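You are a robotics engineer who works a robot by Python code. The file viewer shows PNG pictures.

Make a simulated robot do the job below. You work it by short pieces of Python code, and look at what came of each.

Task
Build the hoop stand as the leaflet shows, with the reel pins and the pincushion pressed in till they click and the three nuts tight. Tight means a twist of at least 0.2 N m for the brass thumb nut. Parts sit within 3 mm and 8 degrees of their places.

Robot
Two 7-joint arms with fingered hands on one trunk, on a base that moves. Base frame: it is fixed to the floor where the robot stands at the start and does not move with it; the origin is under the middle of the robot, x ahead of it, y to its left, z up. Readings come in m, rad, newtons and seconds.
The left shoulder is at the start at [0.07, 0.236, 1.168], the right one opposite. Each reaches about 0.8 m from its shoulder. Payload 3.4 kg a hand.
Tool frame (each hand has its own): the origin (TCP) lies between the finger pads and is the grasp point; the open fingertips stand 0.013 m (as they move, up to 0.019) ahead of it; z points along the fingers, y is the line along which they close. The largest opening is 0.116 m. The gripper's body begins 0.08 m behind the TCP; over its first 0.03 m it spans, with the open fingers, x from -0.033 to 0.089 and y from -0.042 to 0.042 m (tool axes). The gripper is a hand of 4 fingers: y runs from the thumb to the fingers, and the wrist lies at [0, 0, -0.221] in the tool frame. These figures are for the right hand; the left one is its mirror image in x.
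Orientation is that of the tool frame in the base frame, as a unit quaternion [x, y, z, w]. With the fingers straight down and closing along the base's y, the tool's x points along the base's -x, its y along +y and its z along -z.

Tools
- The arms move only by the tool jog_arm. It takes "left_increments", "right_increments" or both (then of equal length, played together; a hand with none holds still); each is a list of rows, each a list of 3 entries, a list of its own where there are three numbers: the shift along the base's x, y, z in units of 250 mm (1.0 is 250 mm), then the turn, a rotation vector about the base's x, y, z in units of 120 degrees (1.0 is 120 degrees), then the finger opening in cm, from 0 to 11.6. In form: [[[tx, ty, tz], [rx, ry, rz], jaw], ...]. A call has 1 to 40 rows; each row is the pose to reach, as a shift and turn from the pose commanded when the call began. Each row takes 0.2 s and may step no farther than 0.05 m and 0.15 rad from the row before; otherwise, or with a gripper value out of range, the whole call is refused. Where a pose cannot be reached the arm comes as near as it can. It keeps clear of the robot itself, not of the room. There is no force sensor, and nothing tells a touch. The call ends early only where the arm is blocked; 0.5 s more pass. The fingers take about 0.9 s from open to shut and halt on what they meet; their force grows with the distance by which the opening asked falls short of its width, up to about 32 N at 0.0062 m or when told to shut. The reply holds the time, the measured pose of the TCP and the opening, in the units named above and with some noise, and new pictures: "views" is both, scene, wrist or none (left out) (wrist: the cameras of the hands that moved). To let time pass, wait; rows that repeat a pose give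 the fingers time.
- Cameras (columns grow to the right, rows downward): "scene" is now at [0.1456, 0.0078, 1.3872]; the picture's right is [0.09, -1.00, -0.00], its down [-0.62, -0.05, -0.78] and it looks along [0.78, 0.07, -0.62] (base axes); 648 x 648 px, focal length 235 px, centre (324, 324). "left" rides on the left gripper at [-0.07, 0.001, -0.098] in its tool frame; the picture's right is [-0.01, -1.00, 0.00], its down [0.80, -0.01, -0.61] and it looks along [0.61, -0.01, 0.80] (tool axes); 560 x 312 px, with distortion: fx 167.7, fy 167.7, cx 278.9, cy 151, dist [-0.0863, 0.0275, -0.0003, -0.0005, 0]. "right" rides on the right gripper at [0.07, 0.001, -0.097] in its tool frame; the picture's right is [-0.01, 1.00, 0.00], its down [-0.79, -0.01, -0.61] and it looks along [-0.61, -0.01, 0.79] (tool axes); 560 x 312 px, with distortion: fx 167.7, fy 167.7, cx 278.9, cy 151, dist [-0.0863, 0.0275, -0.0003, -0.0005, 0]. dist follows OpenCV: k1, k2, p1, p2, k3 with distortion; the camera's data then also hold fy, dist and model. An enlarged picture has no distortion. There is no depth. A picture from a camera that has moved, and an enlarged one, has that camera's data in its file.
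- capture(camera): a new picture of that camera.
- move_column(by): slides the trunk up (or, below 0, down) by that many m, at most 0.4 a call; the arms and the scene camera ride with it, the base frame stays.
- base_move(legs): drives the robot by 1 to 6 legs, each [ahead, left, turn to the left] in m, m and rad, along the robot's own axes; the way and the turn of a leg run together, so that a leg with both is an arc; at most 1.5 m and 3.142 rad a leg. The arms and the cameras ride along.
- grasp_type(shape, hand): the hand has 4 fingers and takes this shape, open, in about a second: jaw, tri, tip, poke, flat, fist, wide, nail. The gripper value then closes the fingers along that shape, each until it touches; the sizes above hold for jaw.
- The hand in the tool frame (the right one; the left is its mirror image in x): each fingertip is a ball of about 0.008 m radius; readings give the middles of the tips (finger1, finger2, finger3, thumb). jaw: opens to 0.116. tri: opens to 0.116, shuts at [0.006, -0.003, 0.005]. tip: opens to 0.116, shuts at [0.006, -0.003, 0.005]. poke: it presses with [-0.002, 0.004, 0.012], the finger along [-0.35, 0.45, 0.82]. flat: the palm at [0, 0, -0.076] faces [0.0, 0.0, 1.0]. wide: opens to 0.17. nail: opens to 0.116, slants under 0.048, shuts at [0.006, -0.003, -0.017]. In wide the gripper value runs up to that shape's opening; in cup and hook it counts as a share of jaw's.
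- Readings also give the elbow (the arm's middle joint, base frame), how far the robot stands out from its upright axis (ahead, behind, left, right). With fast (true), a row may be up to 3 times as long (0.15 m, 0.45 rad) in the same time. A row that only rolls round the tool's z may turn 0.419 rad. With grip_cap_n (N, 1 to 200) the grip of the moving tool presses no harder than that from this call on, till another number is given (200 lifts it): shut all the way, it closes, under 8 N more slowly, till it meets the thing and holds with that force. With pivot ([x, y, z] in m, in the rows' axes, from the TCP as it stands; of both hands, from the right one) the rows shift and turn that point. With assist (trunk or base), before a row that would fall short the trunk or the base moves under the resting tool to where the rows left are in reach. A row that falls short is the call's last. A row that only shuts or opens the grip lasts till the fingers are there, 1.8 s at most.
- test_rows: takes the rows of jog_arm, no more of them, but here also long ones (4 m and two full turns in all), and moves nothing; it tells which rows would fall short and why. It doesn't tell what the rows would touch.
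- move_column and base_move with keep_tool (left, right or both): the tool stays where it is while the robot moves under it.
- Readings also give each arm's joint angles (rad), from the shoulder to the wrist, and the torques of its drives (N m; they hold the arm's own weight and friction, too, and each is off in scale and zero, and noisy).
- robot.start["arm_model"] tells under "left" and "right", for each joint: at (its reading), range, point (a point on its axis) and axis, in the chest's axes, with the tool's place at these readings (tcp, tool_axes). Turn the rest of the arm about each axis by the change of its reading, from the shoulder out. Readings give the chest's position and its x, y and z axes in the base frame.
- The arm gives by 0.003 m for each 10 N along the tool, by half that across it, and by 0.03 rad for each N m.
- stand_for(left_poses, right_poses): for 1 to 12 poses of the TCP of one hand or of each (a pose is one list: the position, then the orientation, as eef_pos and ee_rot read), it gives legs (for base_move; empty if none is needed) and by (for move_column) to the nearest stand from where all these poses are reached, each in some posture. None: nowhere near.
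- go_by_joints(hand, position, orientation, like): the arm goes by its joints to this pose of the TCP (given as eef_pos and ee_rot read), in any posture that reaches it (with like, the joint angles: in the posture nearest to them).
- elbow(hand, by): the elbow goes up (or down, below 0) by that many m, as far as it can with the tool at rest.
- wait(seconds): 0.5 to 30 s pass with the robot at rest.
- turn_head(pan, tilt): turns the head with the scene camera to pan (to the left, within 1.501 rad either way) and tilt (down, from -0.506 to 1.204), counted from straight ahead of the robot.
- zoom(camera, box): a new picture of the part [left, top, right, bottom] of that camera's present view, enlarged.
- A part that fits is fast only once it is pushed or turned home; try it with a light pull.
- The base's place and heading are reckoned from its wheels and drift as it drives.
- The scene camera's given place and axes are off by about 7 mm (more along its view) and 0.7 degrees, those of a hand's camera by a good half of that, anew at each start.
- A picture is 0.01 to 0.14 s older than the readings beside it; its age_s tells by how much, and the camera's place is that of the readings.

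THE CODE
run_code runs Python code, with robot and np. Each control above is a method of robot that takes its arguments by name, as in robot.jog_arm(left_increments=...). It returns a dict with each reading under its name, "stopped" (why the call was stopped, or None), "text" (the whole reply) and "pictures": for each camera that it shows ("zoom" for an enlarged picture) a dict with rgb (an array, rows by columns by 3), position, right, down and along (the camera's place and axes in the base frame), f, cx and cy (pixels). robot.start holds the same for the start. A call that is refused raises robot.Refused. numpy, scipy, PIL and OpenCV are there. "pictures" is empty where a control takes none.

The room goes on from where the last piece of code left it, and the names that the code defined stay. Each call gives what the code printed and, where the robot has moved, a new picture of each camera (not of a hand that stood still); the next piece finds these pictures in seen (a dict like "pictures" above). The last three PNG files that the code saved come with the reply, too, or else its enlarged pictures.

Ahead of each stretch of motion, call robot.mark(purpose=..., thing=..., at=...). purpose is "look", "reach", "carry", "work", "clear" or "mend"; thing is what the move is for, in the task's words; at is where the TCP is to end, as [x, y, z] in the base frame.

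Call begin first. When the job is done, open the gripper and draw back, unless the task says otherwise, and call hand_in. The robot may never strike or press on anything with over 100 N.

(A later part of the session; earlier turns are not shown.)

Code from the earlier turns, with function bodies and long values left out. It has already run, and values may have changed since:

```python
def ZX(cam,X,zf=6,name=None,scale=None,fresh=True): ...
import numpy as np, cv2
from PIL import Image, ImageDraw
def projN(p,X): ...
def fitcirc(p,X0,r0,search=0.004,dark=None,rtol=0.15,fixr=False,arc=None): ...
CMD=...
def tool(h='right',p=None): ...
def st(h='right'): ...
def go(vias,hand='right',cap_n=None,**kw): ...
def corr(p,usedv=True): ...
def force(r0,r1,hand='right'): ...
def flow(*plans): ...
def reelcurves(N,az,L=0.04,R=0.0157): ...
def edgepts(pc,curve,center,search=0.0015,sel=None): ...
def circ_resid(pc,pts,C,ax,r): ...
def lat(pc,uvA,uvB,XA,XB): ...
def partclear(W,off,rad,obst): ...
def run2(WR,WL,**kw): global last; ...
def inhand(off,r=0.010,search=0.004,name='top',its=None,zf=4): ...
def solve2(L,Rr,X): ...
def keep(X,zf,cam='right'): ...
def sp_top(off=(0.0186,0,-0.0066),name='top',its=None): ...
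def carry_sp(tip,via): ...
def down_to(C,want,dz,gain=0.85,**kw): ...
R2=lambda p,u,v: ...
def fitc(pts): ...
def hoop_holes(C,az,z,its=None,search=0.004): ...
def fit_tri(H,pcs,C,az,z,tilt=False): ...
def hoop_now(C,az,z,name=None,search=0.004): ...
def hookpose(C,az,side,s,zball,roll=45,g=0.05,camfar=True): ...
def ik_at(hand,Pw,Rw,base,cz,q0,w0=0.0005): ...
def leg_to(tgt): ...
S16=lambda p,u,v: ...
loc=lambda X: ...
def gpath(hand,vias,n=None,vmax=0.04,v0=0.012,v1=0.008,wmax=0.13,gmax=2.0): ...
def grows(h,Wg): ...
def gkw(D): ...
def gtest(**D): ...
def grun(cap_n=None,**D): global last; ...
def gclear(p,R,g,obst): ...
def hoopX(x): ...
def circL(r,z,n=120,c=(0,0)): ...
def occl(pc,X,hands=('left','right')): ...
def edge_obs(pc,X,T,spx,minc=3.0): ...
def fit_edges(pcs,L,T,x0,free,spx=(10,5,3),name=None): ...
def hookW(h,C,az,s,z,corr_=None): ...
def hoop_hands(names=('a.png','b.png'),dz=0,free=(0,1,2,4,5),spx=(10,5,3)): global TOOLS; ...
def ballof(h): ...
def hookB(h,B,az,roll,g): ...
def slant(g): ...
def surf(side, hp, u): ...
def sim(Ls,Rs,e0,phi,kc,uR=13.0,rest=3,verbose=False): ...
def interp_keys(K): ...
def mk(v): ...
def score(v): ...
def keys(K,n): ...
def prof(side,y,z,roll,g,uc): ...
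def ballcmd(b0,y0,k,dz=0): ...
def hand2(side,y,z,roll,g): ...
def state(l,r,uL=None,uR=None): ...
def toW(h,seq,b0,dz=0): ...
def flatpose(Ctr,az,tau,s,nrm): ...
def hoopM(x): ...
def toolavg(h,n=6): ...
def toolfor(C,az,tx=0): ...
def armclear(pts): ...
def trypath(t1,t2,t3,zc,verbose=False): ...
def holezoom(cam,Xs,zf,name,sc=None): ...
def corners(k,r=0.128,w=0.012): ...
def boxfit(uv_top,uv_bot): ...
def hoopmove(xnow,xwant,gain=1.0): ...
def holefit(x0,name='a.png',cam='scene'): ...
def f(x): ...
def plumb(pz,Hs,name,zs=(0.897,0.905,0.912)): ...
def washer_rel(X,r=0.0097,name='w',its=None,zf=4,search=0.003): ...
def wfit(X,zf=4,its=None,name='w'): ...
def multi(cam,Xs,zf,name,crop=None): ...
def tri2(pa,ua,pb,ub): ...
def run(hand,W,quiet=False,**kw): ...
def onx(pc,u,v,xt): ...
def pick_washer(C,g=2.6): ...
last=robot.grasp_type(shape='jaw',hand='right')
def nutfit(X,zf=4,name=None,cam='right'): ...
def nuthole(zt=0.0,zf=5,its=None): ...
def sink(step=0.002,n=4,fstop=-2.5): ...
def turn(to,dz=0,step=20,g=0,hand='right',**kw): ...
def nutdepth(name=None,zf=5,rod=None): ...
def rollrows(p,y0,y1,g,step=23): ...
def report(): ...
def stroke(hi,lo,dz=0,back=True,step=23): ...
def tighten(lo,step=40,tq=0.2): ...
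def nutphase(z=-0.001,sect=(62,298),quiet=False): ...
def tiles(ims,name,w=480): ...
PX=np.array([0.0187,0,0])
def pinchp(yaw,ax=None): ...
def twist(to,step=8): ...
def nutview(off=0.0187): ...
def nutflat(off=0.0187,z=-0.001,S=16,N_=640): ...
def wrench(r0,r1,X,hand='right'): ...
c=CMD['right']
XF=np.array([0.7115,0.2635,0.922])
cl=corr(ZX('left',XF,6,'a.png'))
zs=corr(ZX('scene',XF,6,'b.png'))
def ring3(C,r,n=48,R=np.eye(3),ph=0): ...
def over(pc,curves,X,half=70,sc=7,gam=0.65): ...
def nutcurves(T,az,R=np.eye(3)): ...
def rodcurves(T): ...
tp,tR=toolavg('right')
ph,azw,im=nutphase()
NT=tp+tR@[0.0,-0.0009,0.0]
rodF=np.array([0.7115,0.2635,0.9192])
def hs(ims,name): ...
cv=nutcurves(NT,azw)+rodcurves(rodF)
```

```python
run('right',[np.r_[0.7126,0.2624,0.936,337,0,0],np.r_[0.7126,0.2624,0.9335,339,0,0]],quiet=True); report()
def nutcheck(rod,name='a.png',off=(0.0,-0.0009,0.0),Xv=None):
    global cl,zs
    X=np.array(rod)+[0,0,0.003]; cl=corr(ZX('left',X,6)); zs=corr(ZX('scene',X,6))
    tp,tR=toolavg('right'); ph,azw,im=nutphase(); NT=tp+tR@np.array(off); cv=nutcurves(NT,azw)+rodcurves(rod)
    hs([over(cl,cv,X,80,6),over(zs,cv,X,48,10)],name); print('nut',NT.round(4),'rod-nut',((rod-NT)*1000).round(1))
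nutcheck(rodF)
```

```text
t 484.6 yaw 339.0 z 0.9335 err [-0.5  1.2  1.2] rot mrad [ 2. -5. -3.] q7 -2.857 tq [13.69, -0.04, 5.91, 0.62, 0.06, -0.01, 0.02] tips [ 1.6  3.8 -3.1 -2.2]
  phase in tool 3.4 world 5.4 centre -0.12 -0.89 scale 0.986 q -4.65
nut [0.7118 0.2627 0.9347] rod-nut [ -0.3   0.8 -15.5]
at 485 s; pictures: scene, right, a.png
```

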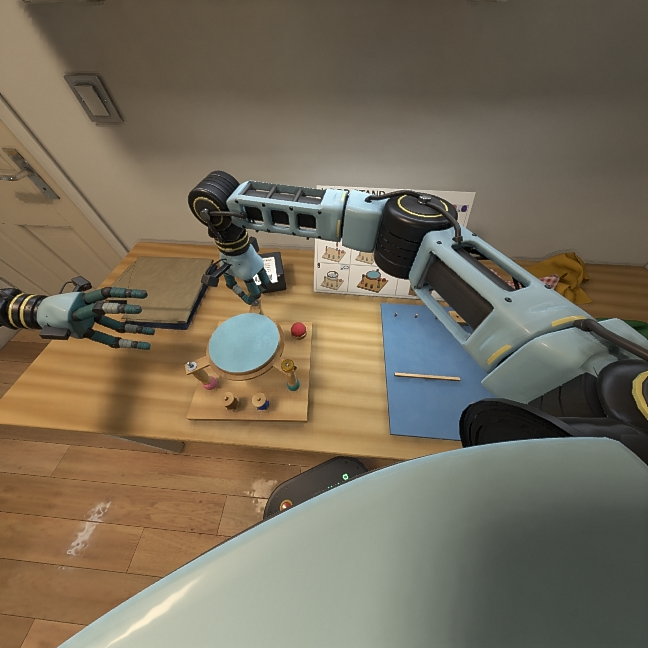

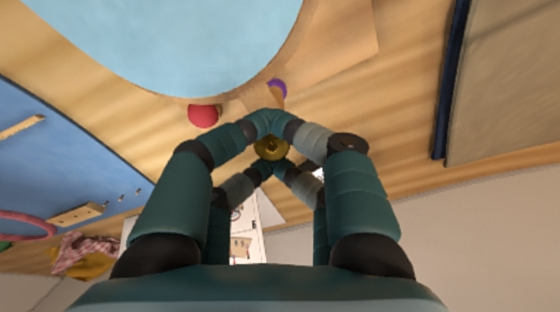

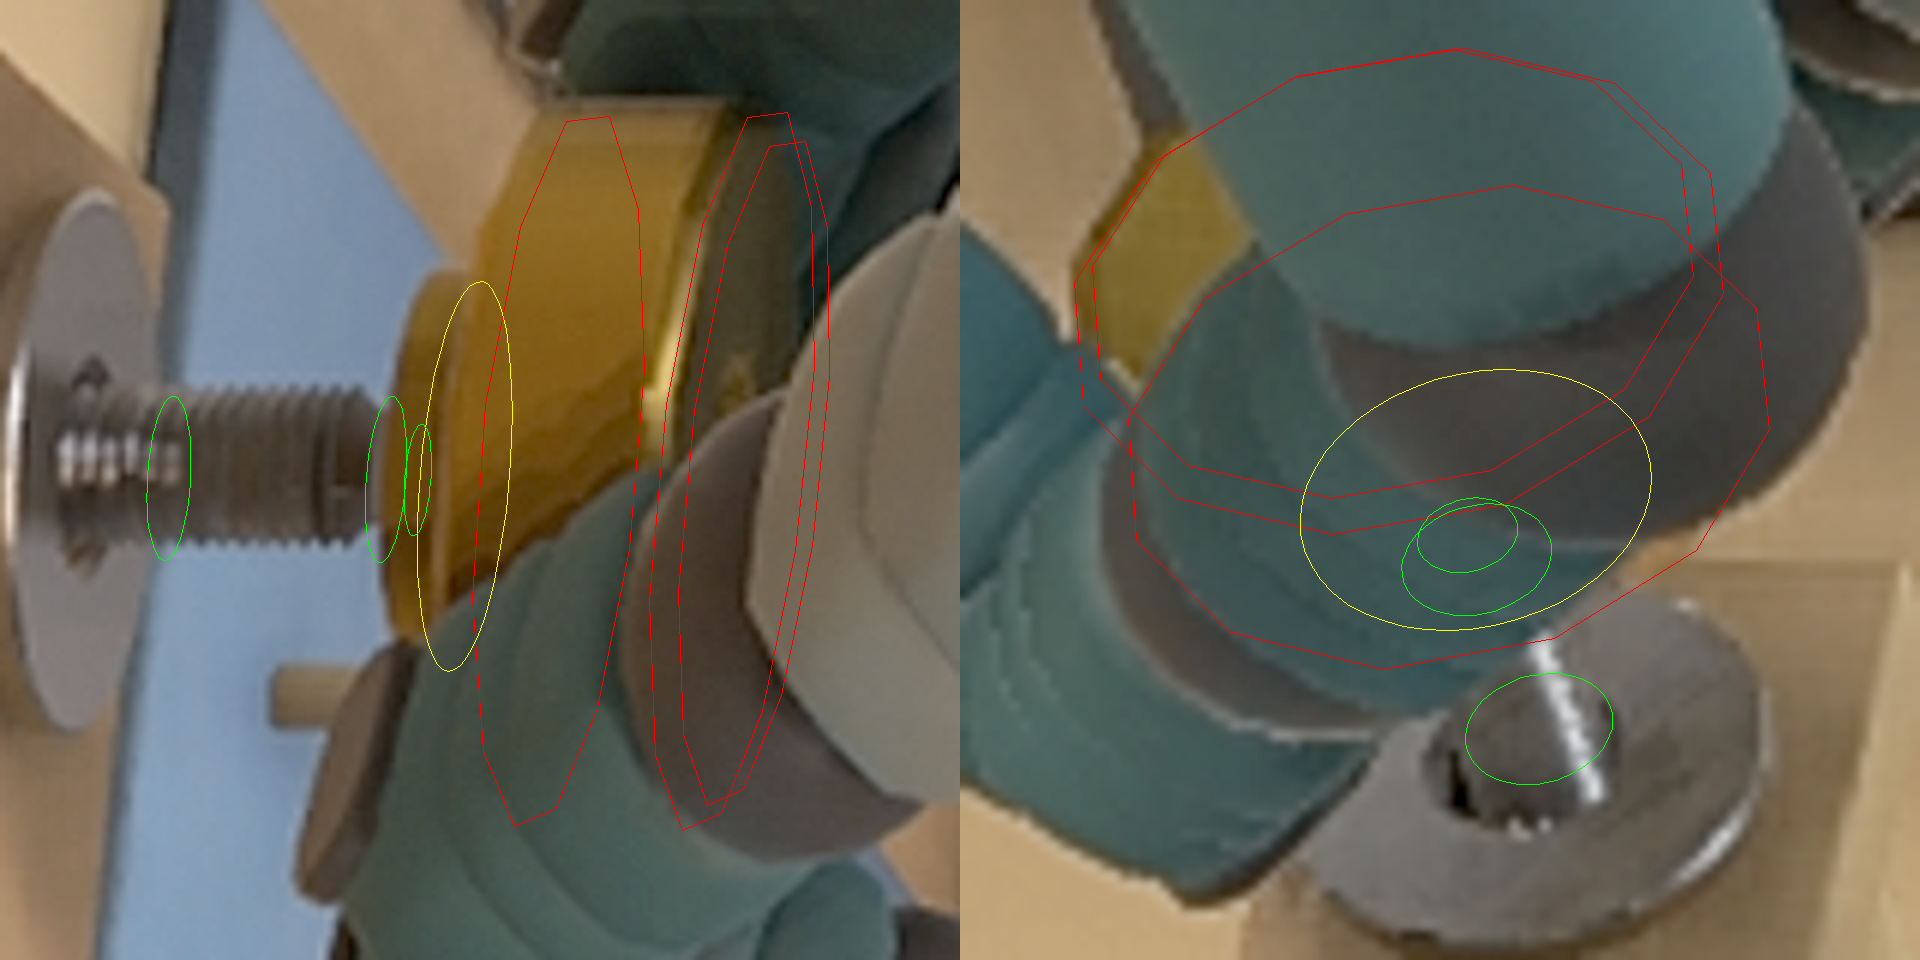

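```python
r0=last
run('right',[np.r_[0.7124,0.2629,z,339,0,0] for z in (0.9315,0.9295,0.927,0.9245)],quiet=True); report(); print(force(r0,last))
nutcheck(rodF); z=nutdepth('b.png')
```

```text
t 485.9 yaw 339.0 z 0.9245 err [0.2 1.5 5.4] rot mrad [ 3. -8.  1.] q7 -2.857 tq [9.88, -0.34, 3.46, 0.93, 0.43, 0.19, 0.06] tips [ 2.4  2.3 -4.4 -3.2]
[-1.6 -0.8 -7.5]
  phase in tool 8.0 world 1.1 centre 1.90 1.25 scale 1.004 q -1.27
nut [0.7122 0.2635 0.9299] rod-nut [ -0.7  -0.  -10.7]
at 486 s; pictures: scene, right, a.png, b.png
```

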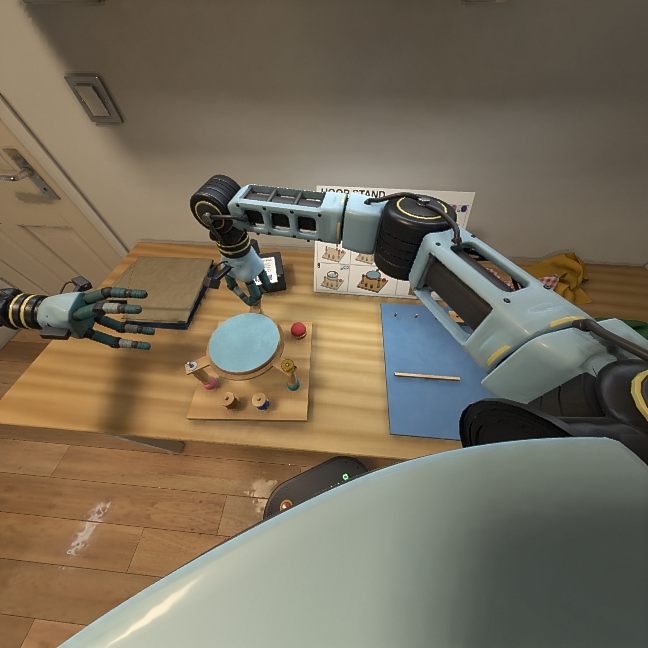

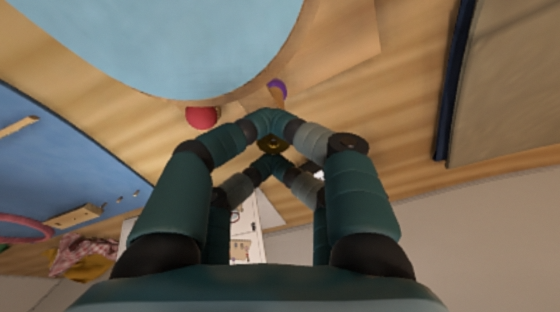

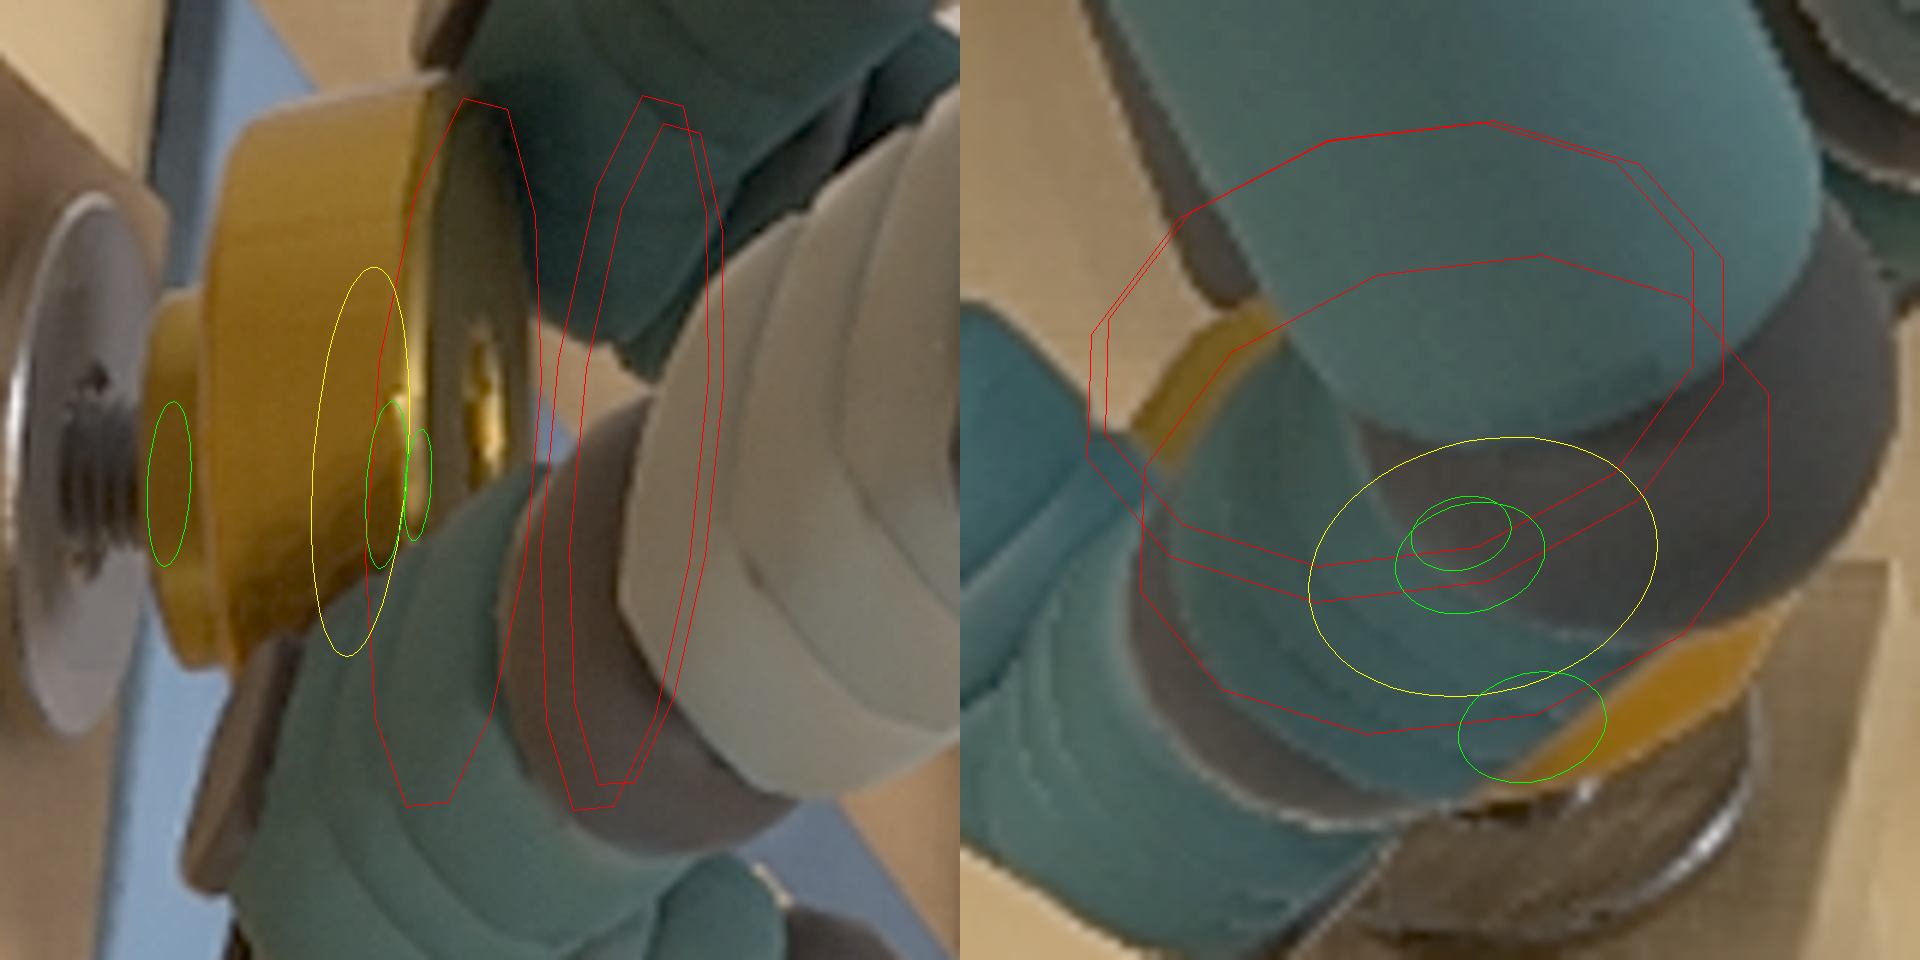

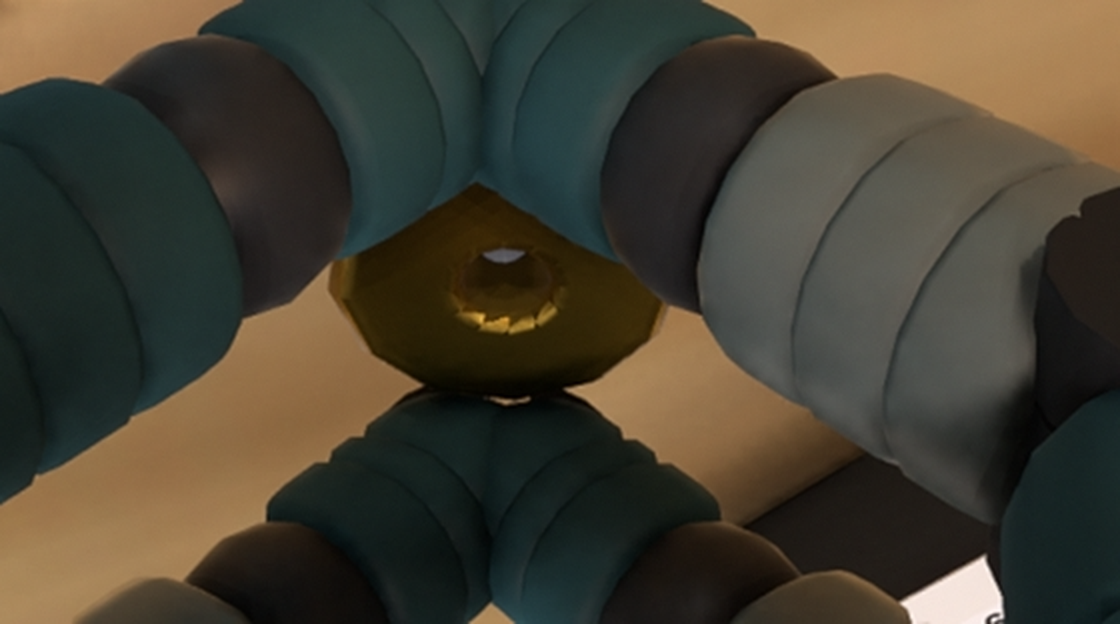

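```python
robot.mark(purpose='mend',thing='second brass thumb nut',at=[0.7118,0.2625,0.9205])
run('right',[np.r_[0.7122,0.2627,0.9285,339,0,2.0],np.r_[0.7118,0.2625,0.9205,339,0,2.0]],quiet=True); report(); print(force(r0,last))
nutcheck(rodF,off=(0,0,0)); z=nutdepth('b.png')
```

```text
t 486.9 yaw 339.0 z 0.9205 err [0.9 0.5 0.3] rot mrad [ 1. -3. -0.] q7 -2.857 tq [13.06, -0.04, 6.02, 0.62, 0.03, -0.01, 0.02] tips [ 19.9  17.9 -17.5 -17.6]
[ 0.   0.  -0.7]
  phase in tool 7.3 world 1.7 centre 0.12 0.46 scale 1.021 q -7.08
nut [0.7127 0.263  0.9208] rod-nut [-1.2  0.5 -1.6]
at 487 s; pictures: scene, right, a.png, b.png
```

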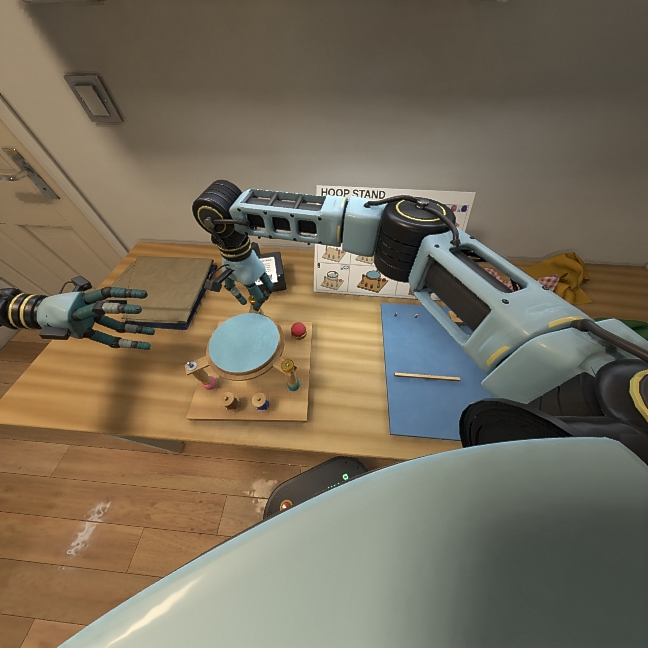

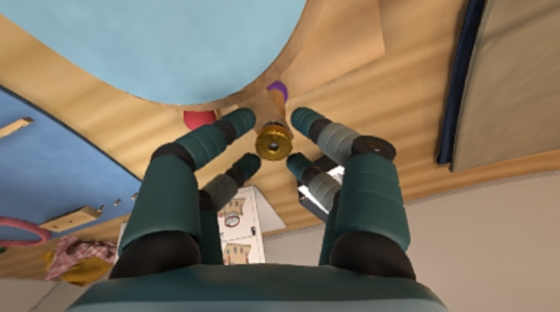

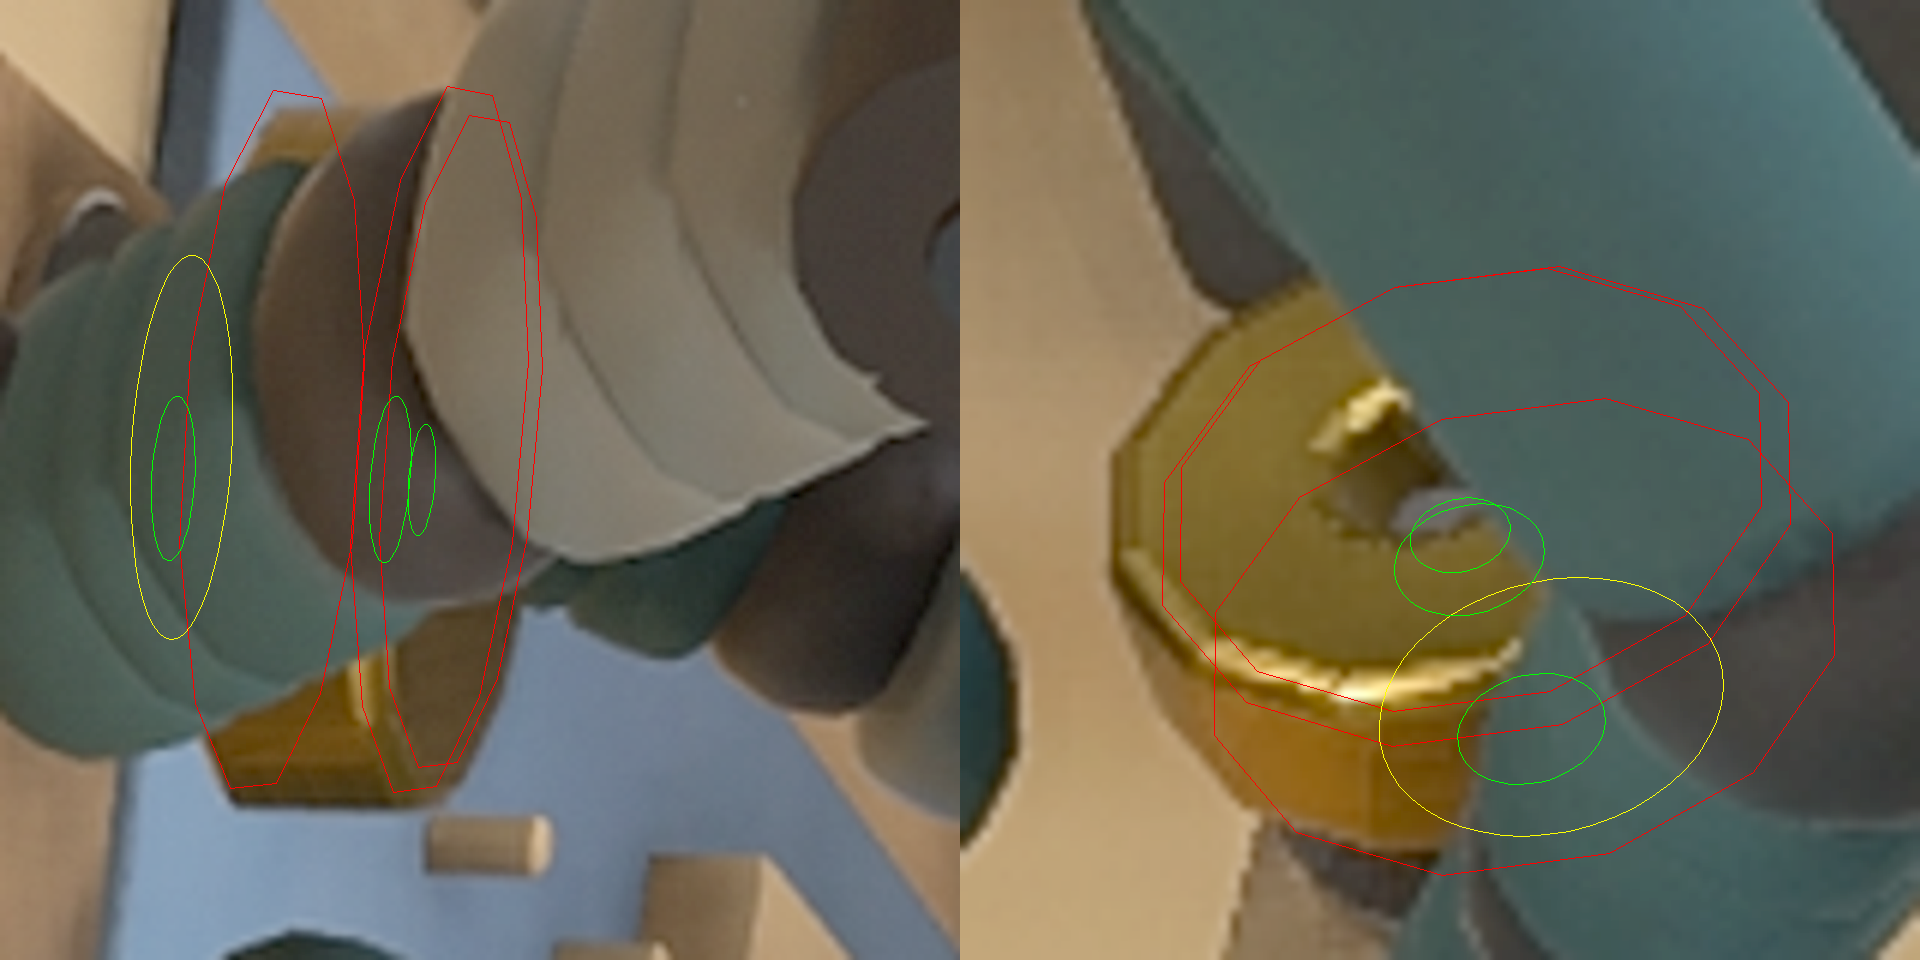

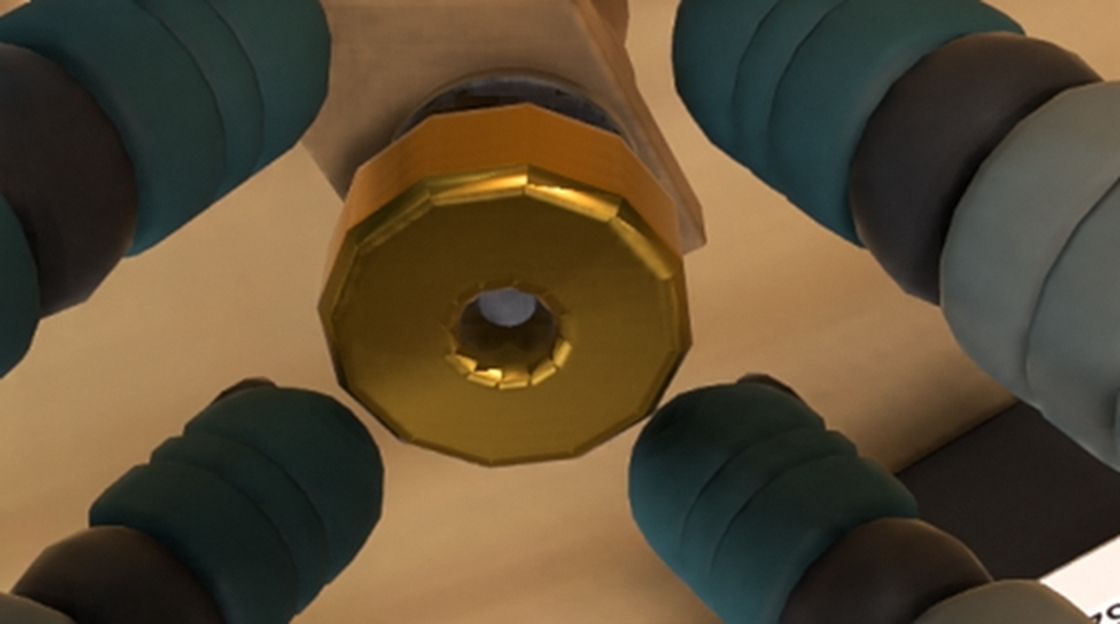

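```python
robot.mark(purpose='work',thing='second brass thumb nut',at=[0.7113,0.263,0.92])
p=np.array([0.7113,0.2630,0.9212])
W=[np.r_[p,339,0,2.0],np.r_[p,339,0,0]]; R_=rollrows(p,339,11,0)
for i,w in enumerate(R_): w[2]=0.9212-0.0015*min(1,(i+1)/5)
run('right',W+R_,quiet=True); report(); print(force(r0,last))
a,b,im=nutphase(); z=nutdepth('b.png'); cl=ZX('left',rodF,6,'a.png')
```

```text
t 491.7 yaw 11.0 z 0.9197 err [-0.4  2.   1. ] rot mrad [ 5. -4.  2.] q7 2.857 tq [14.01, -0.68, 5.61, 0.71, 0.05, 0.45, 0.08] tips [ 5.6  3.8 -2.7 -3.6]
[-0.5 -1.8  1. ]
  phase in tool 25.5 world 15.6 centre -0.96 -0.14 scale 1.020 q -5.46
at 492 s; pictures: scene, right, b.png, a.png
```

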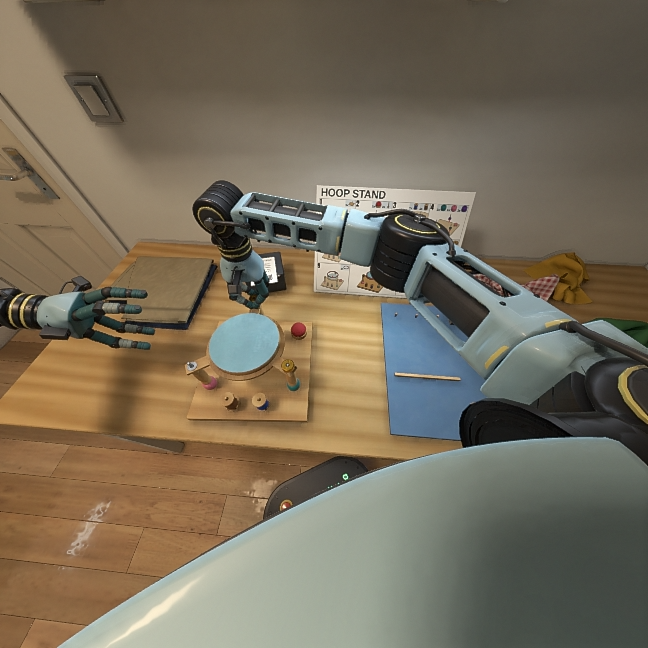

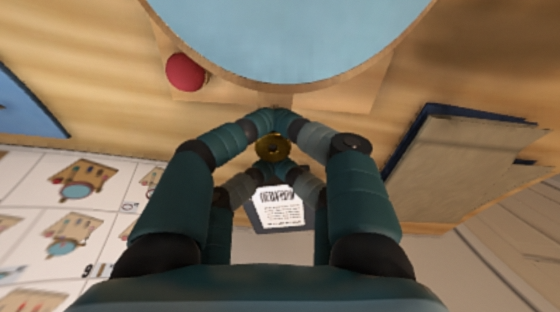

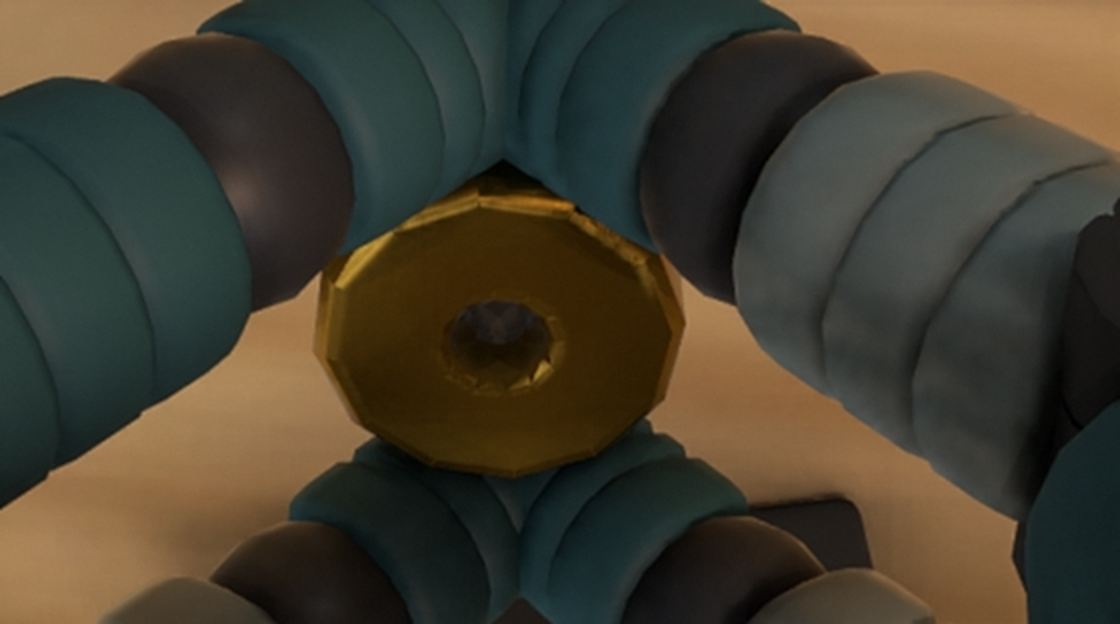

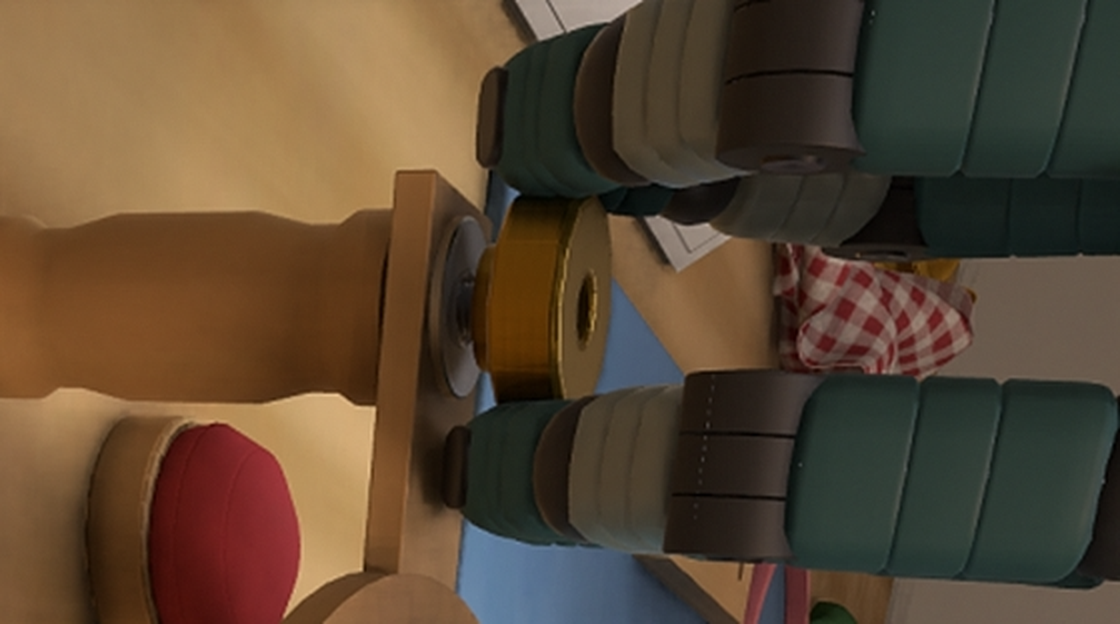

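```python
Z1=cl
stroke(339,11,dz=0.0)
a,b,im=nutphase(); Z2=ZX('left',rodF,6)
def sidecmp(Zs,X,name='a.png'):
    hs([over(corr(z) if 'corr' not in z else z,[],np.array(X)-[0,0,0.005],55,8) for z in Zs],name)
Z1c=corr(Z1); Z2c=corr(Z2)
hs([over(z,[],rodF-[0,0,0.005],58,8) for z in (Z1c,Z2c)],'a.png')
```

```text
t 500.4 yaw 11.0 z 0.9197 err [ 1.6  1.2 -1.4] rot mrad [ 9. -0.  5.] q7 2.852 tq [13.71, -0.3, 6.25, 1.35, 0.14, 0.12, 0.05] tips [ 4.5  4.7 -1.3 -5.1]
  phase in tool 21.5 world 19.8 centre -0.81 0.30 scale 1.018 q -5.12
at 500 s; pictures: scene, a.png
```

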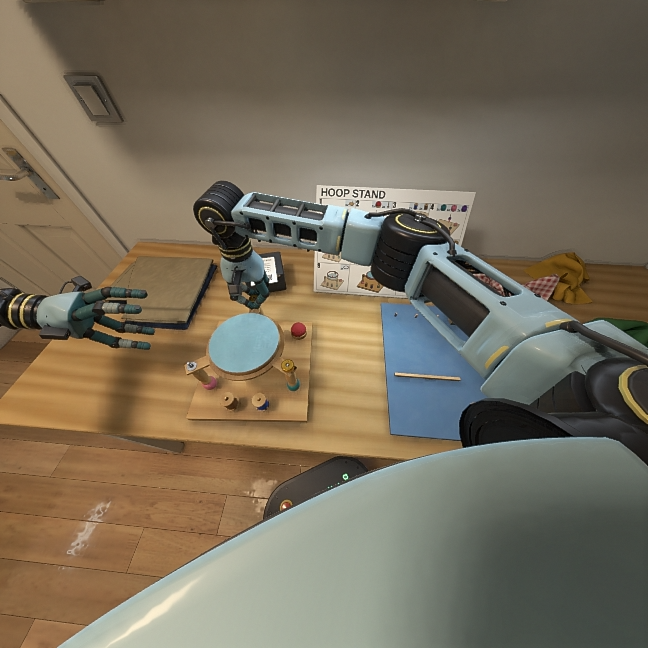

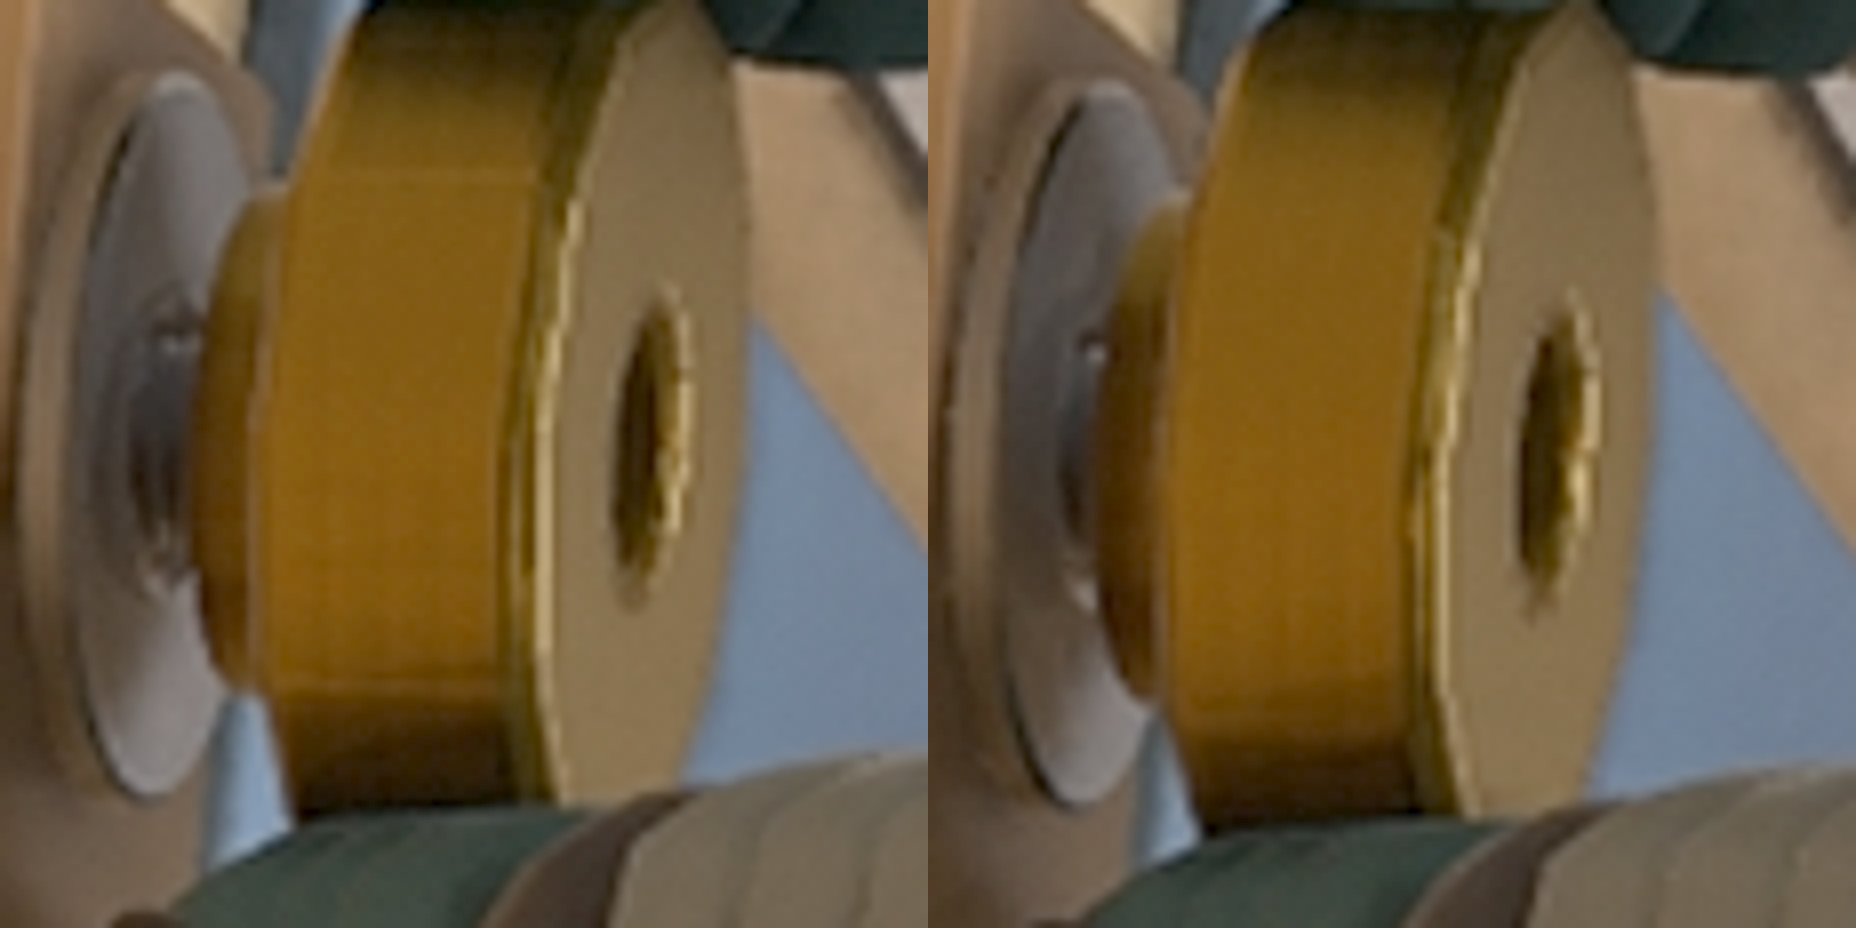

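```python
Zs=[]
for k in range(3):
    stroke(339,11,dz=-0.0006); a,b,im=nutphase(); Zs.append(corr(ZX('left',rodF,6)))
hs([over(z,[],rodF-[0,0,0.007],53,6) for z in Zs],'a.png'); z=nutdepth('b.png')
```

```text
t 509.1 yaw 11.0 z 0.9191 err [ 0.8  1.3 -0. ] rot mrad [ 1. -1.  6.] q7 2.85 tq [13.67, -0.25, 6.24, 1.28, 0.12, 0.23, 0.06] tips [ 5.8  3.4 -5.3 -3.6]
  phase in tool 17.7 world 23.6 centre -0.78 0.09 scale 1.015 q -5.72
t 517.9 yaw 11.0 z 0.9185 err [ 1.3 -0.1  1.7] rot mrad [ 3. -3. -1.] q7 2.855 tq [14.63, -0.62, 6.74, 1.6, 0.14, -0.07, 0.04] tips [ 3.3  4.1 -2.8 -2.6]
  phase in tool 13.3 world 27.7 centre -0.12 0.21 scale 1.008 q -5.13
t 526.6 yaw 11.0 z 0.9179 err [0.5 0.  0.9] rot mrad [3. 2. 9.] q7 2.845 tq [12.83, -1.23, 5.68, 0.78, -0.02, -0.15, 0.14] tips [ 5.3  4.8  0.2 -0.1]
  phase in tool 26.8 world 14.7 centre 0.09 0.74 scale 1.000 q -4.45
at 527 s; pictures: scene, a.png, b.png
```

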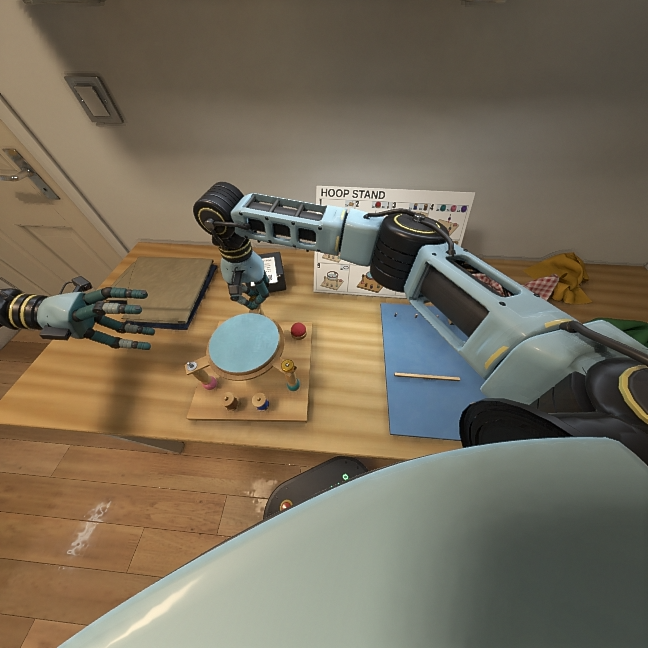

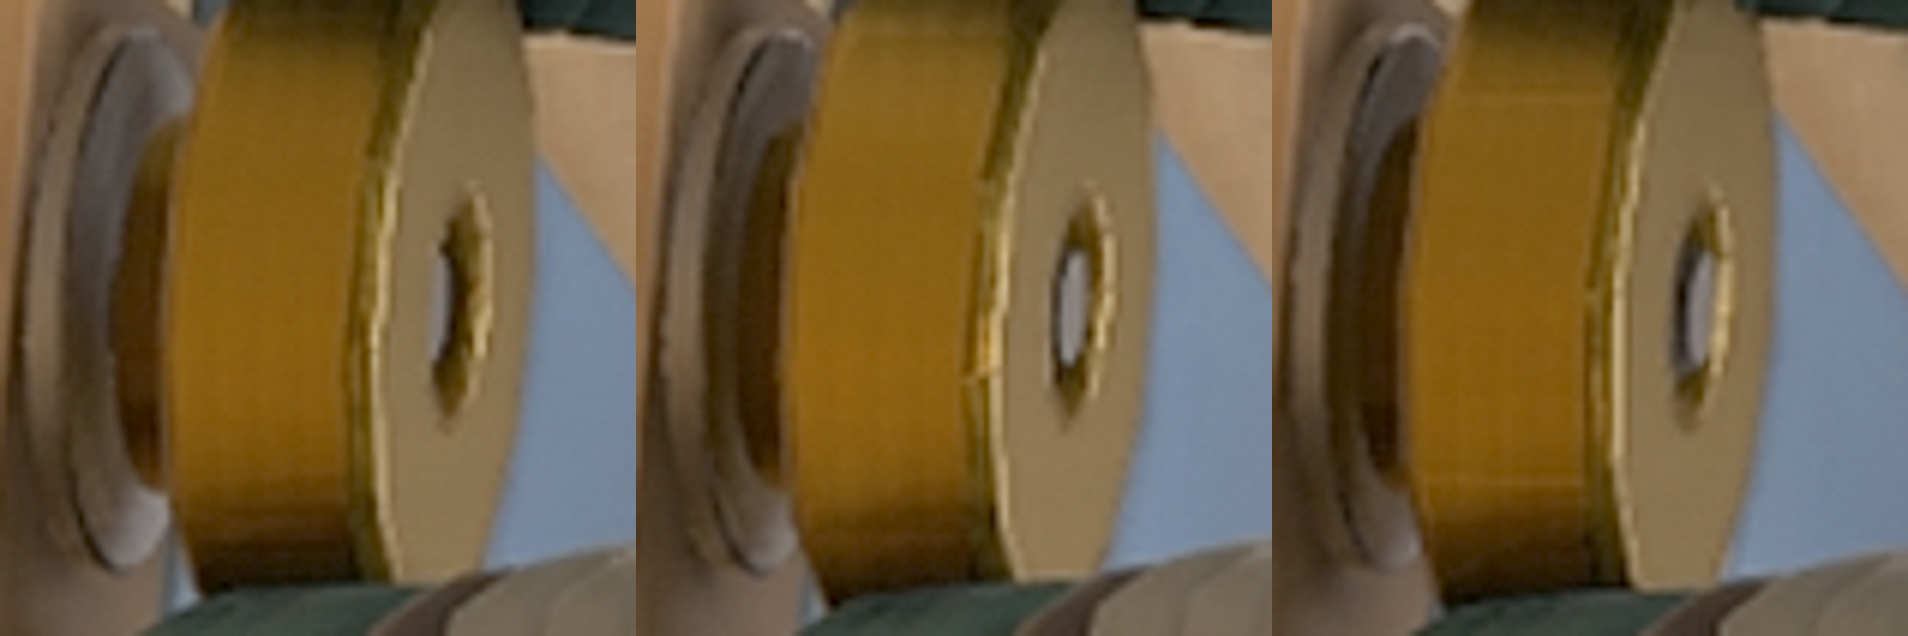

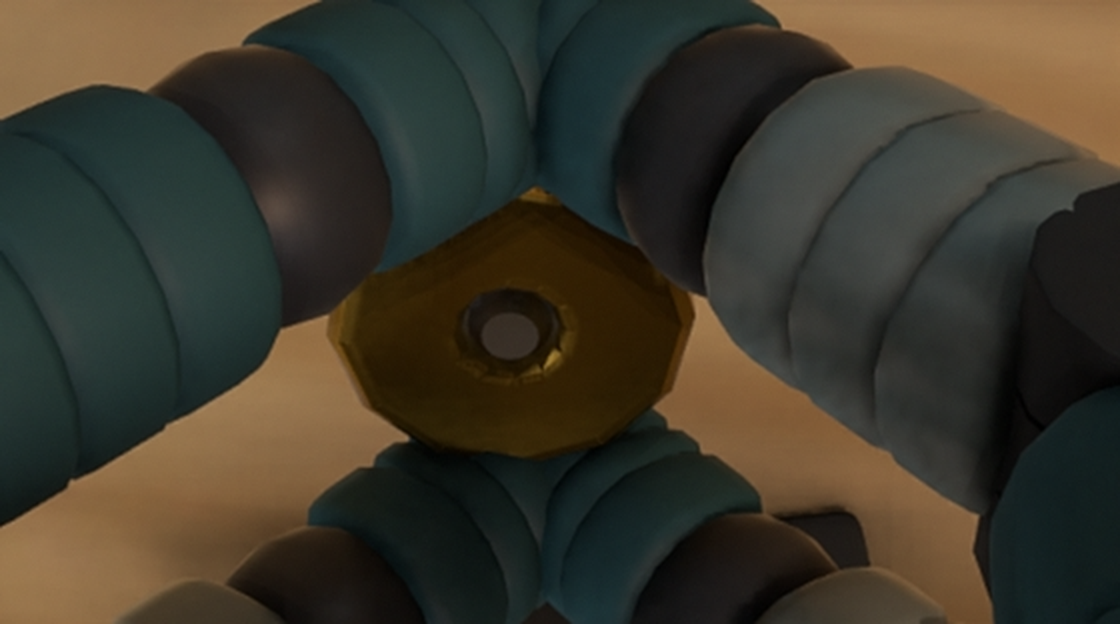

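```python
AX=np.array([0.7108,0.2630,0.9177]); c=CMD['right']; p=c['p'].copy()
robot.mark(purpose='work',thing='second brass thumb nut',at=pinchp(90).tolist())
W=[np.r_[p,11,0,2.0]]+rollrows(p,11,79,2.0)+[np.r_[p,87,0,3.0],np.r_[(p+pinchp(90))/2,90,0,3.0],np.r_[pinchp(90),90,0,3.0]]
run('right',W,quiet=True); report(); print(last['right_fingertips'],PX)
def nutpos(off=0.0187,z=-0.0005):
    tp,tR=tool(); X=tp+tR@[off,0,z]; zz=corr(ZX('right',X,5)); X[2]=0.9194
    C,rr,q,im=fitcirc(zz,X,0.00215,0.003,None,rtol=0.15); rel=tR.T@(C-tp); print('rod tip',C.round(4),round(rr*1000,2),np.round(q,2),'rel',(rel*1000).round(2)); return rel,Image.fromarray(im)
rel,im=nutpos(); j0=nutflat(); hs([j0,im],'a.png')
```

```text
t 529.2 yaw 90.0 z 0.9177 err [0.7 0.2 2.3] rot mrad [-3.  7.  2.] q7 1.436 tq [14.05, -1.02, 5.35, 0.83, -0.07, -0.08, 0.06] tips [ 22.4  22.6 -22.5 -22.6]
[[0.0189, 0.0224, 0.0044], [-0.0192, 0.0226, 0.0051], [-0.0192, -0.0225, 0.0045], [0.0185, -0.0226, 0.0041]] [0.0187 0.     0.    ]
rod tip [0.7126 0.2647 0.9194] 2.05 [0.01 1.  ] rel [17.21 -1.04  0.63]
at 529 s; pictures: scene, right, a.png
```

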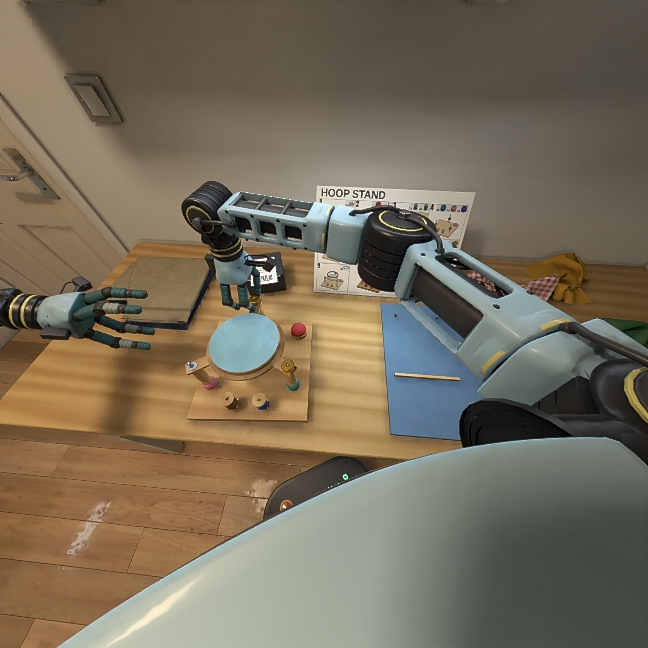

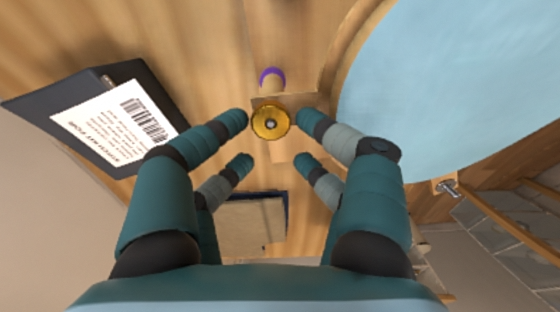

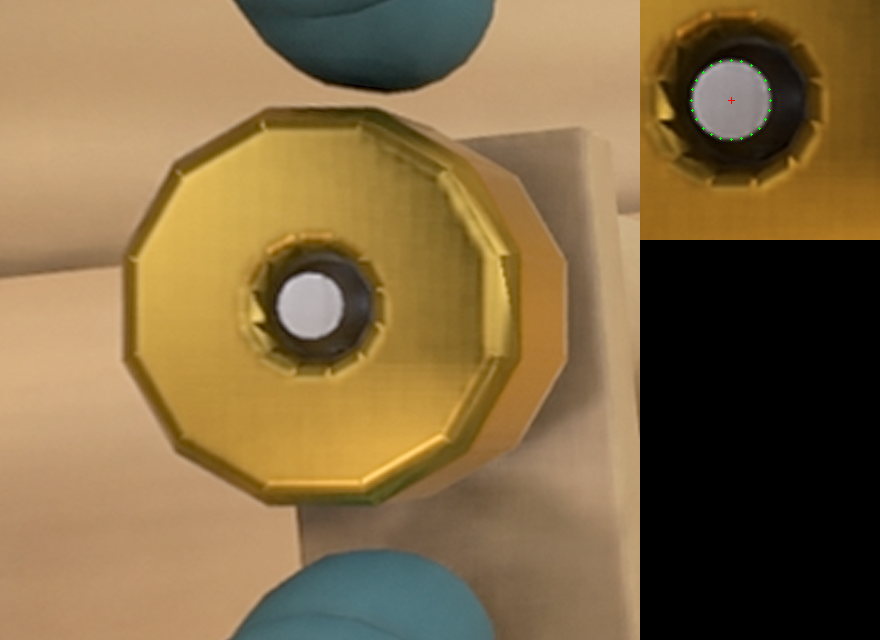

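```python
AX=np.array([0.7116,0.2635,0.9172])
robot.mark(purpose='work',thing='second brass thumb nut',at=pinchp(50).tolist())
run('right',[np.r_[pinchp(90),90,0,2.7],np.r_[pinchp(90),90,0,0]],quiet=True,grip_cap_n=200); report(); j1=nutflat()
tiles([j0,j1],'a.png',640)
```

```text
t 530.4 yaw 90.0 z 0.9172 err [1.  1.4 0.8] rot mrad [-1.  7.  2.] q7 1.435 tq [13.58, -0.43, 5.27, 0.84, -0.01, 0.0, 0.04] tips [ 21.   10.7 -11.4 -22.9]
at 531 s; pictures: scene, right, a.png
```

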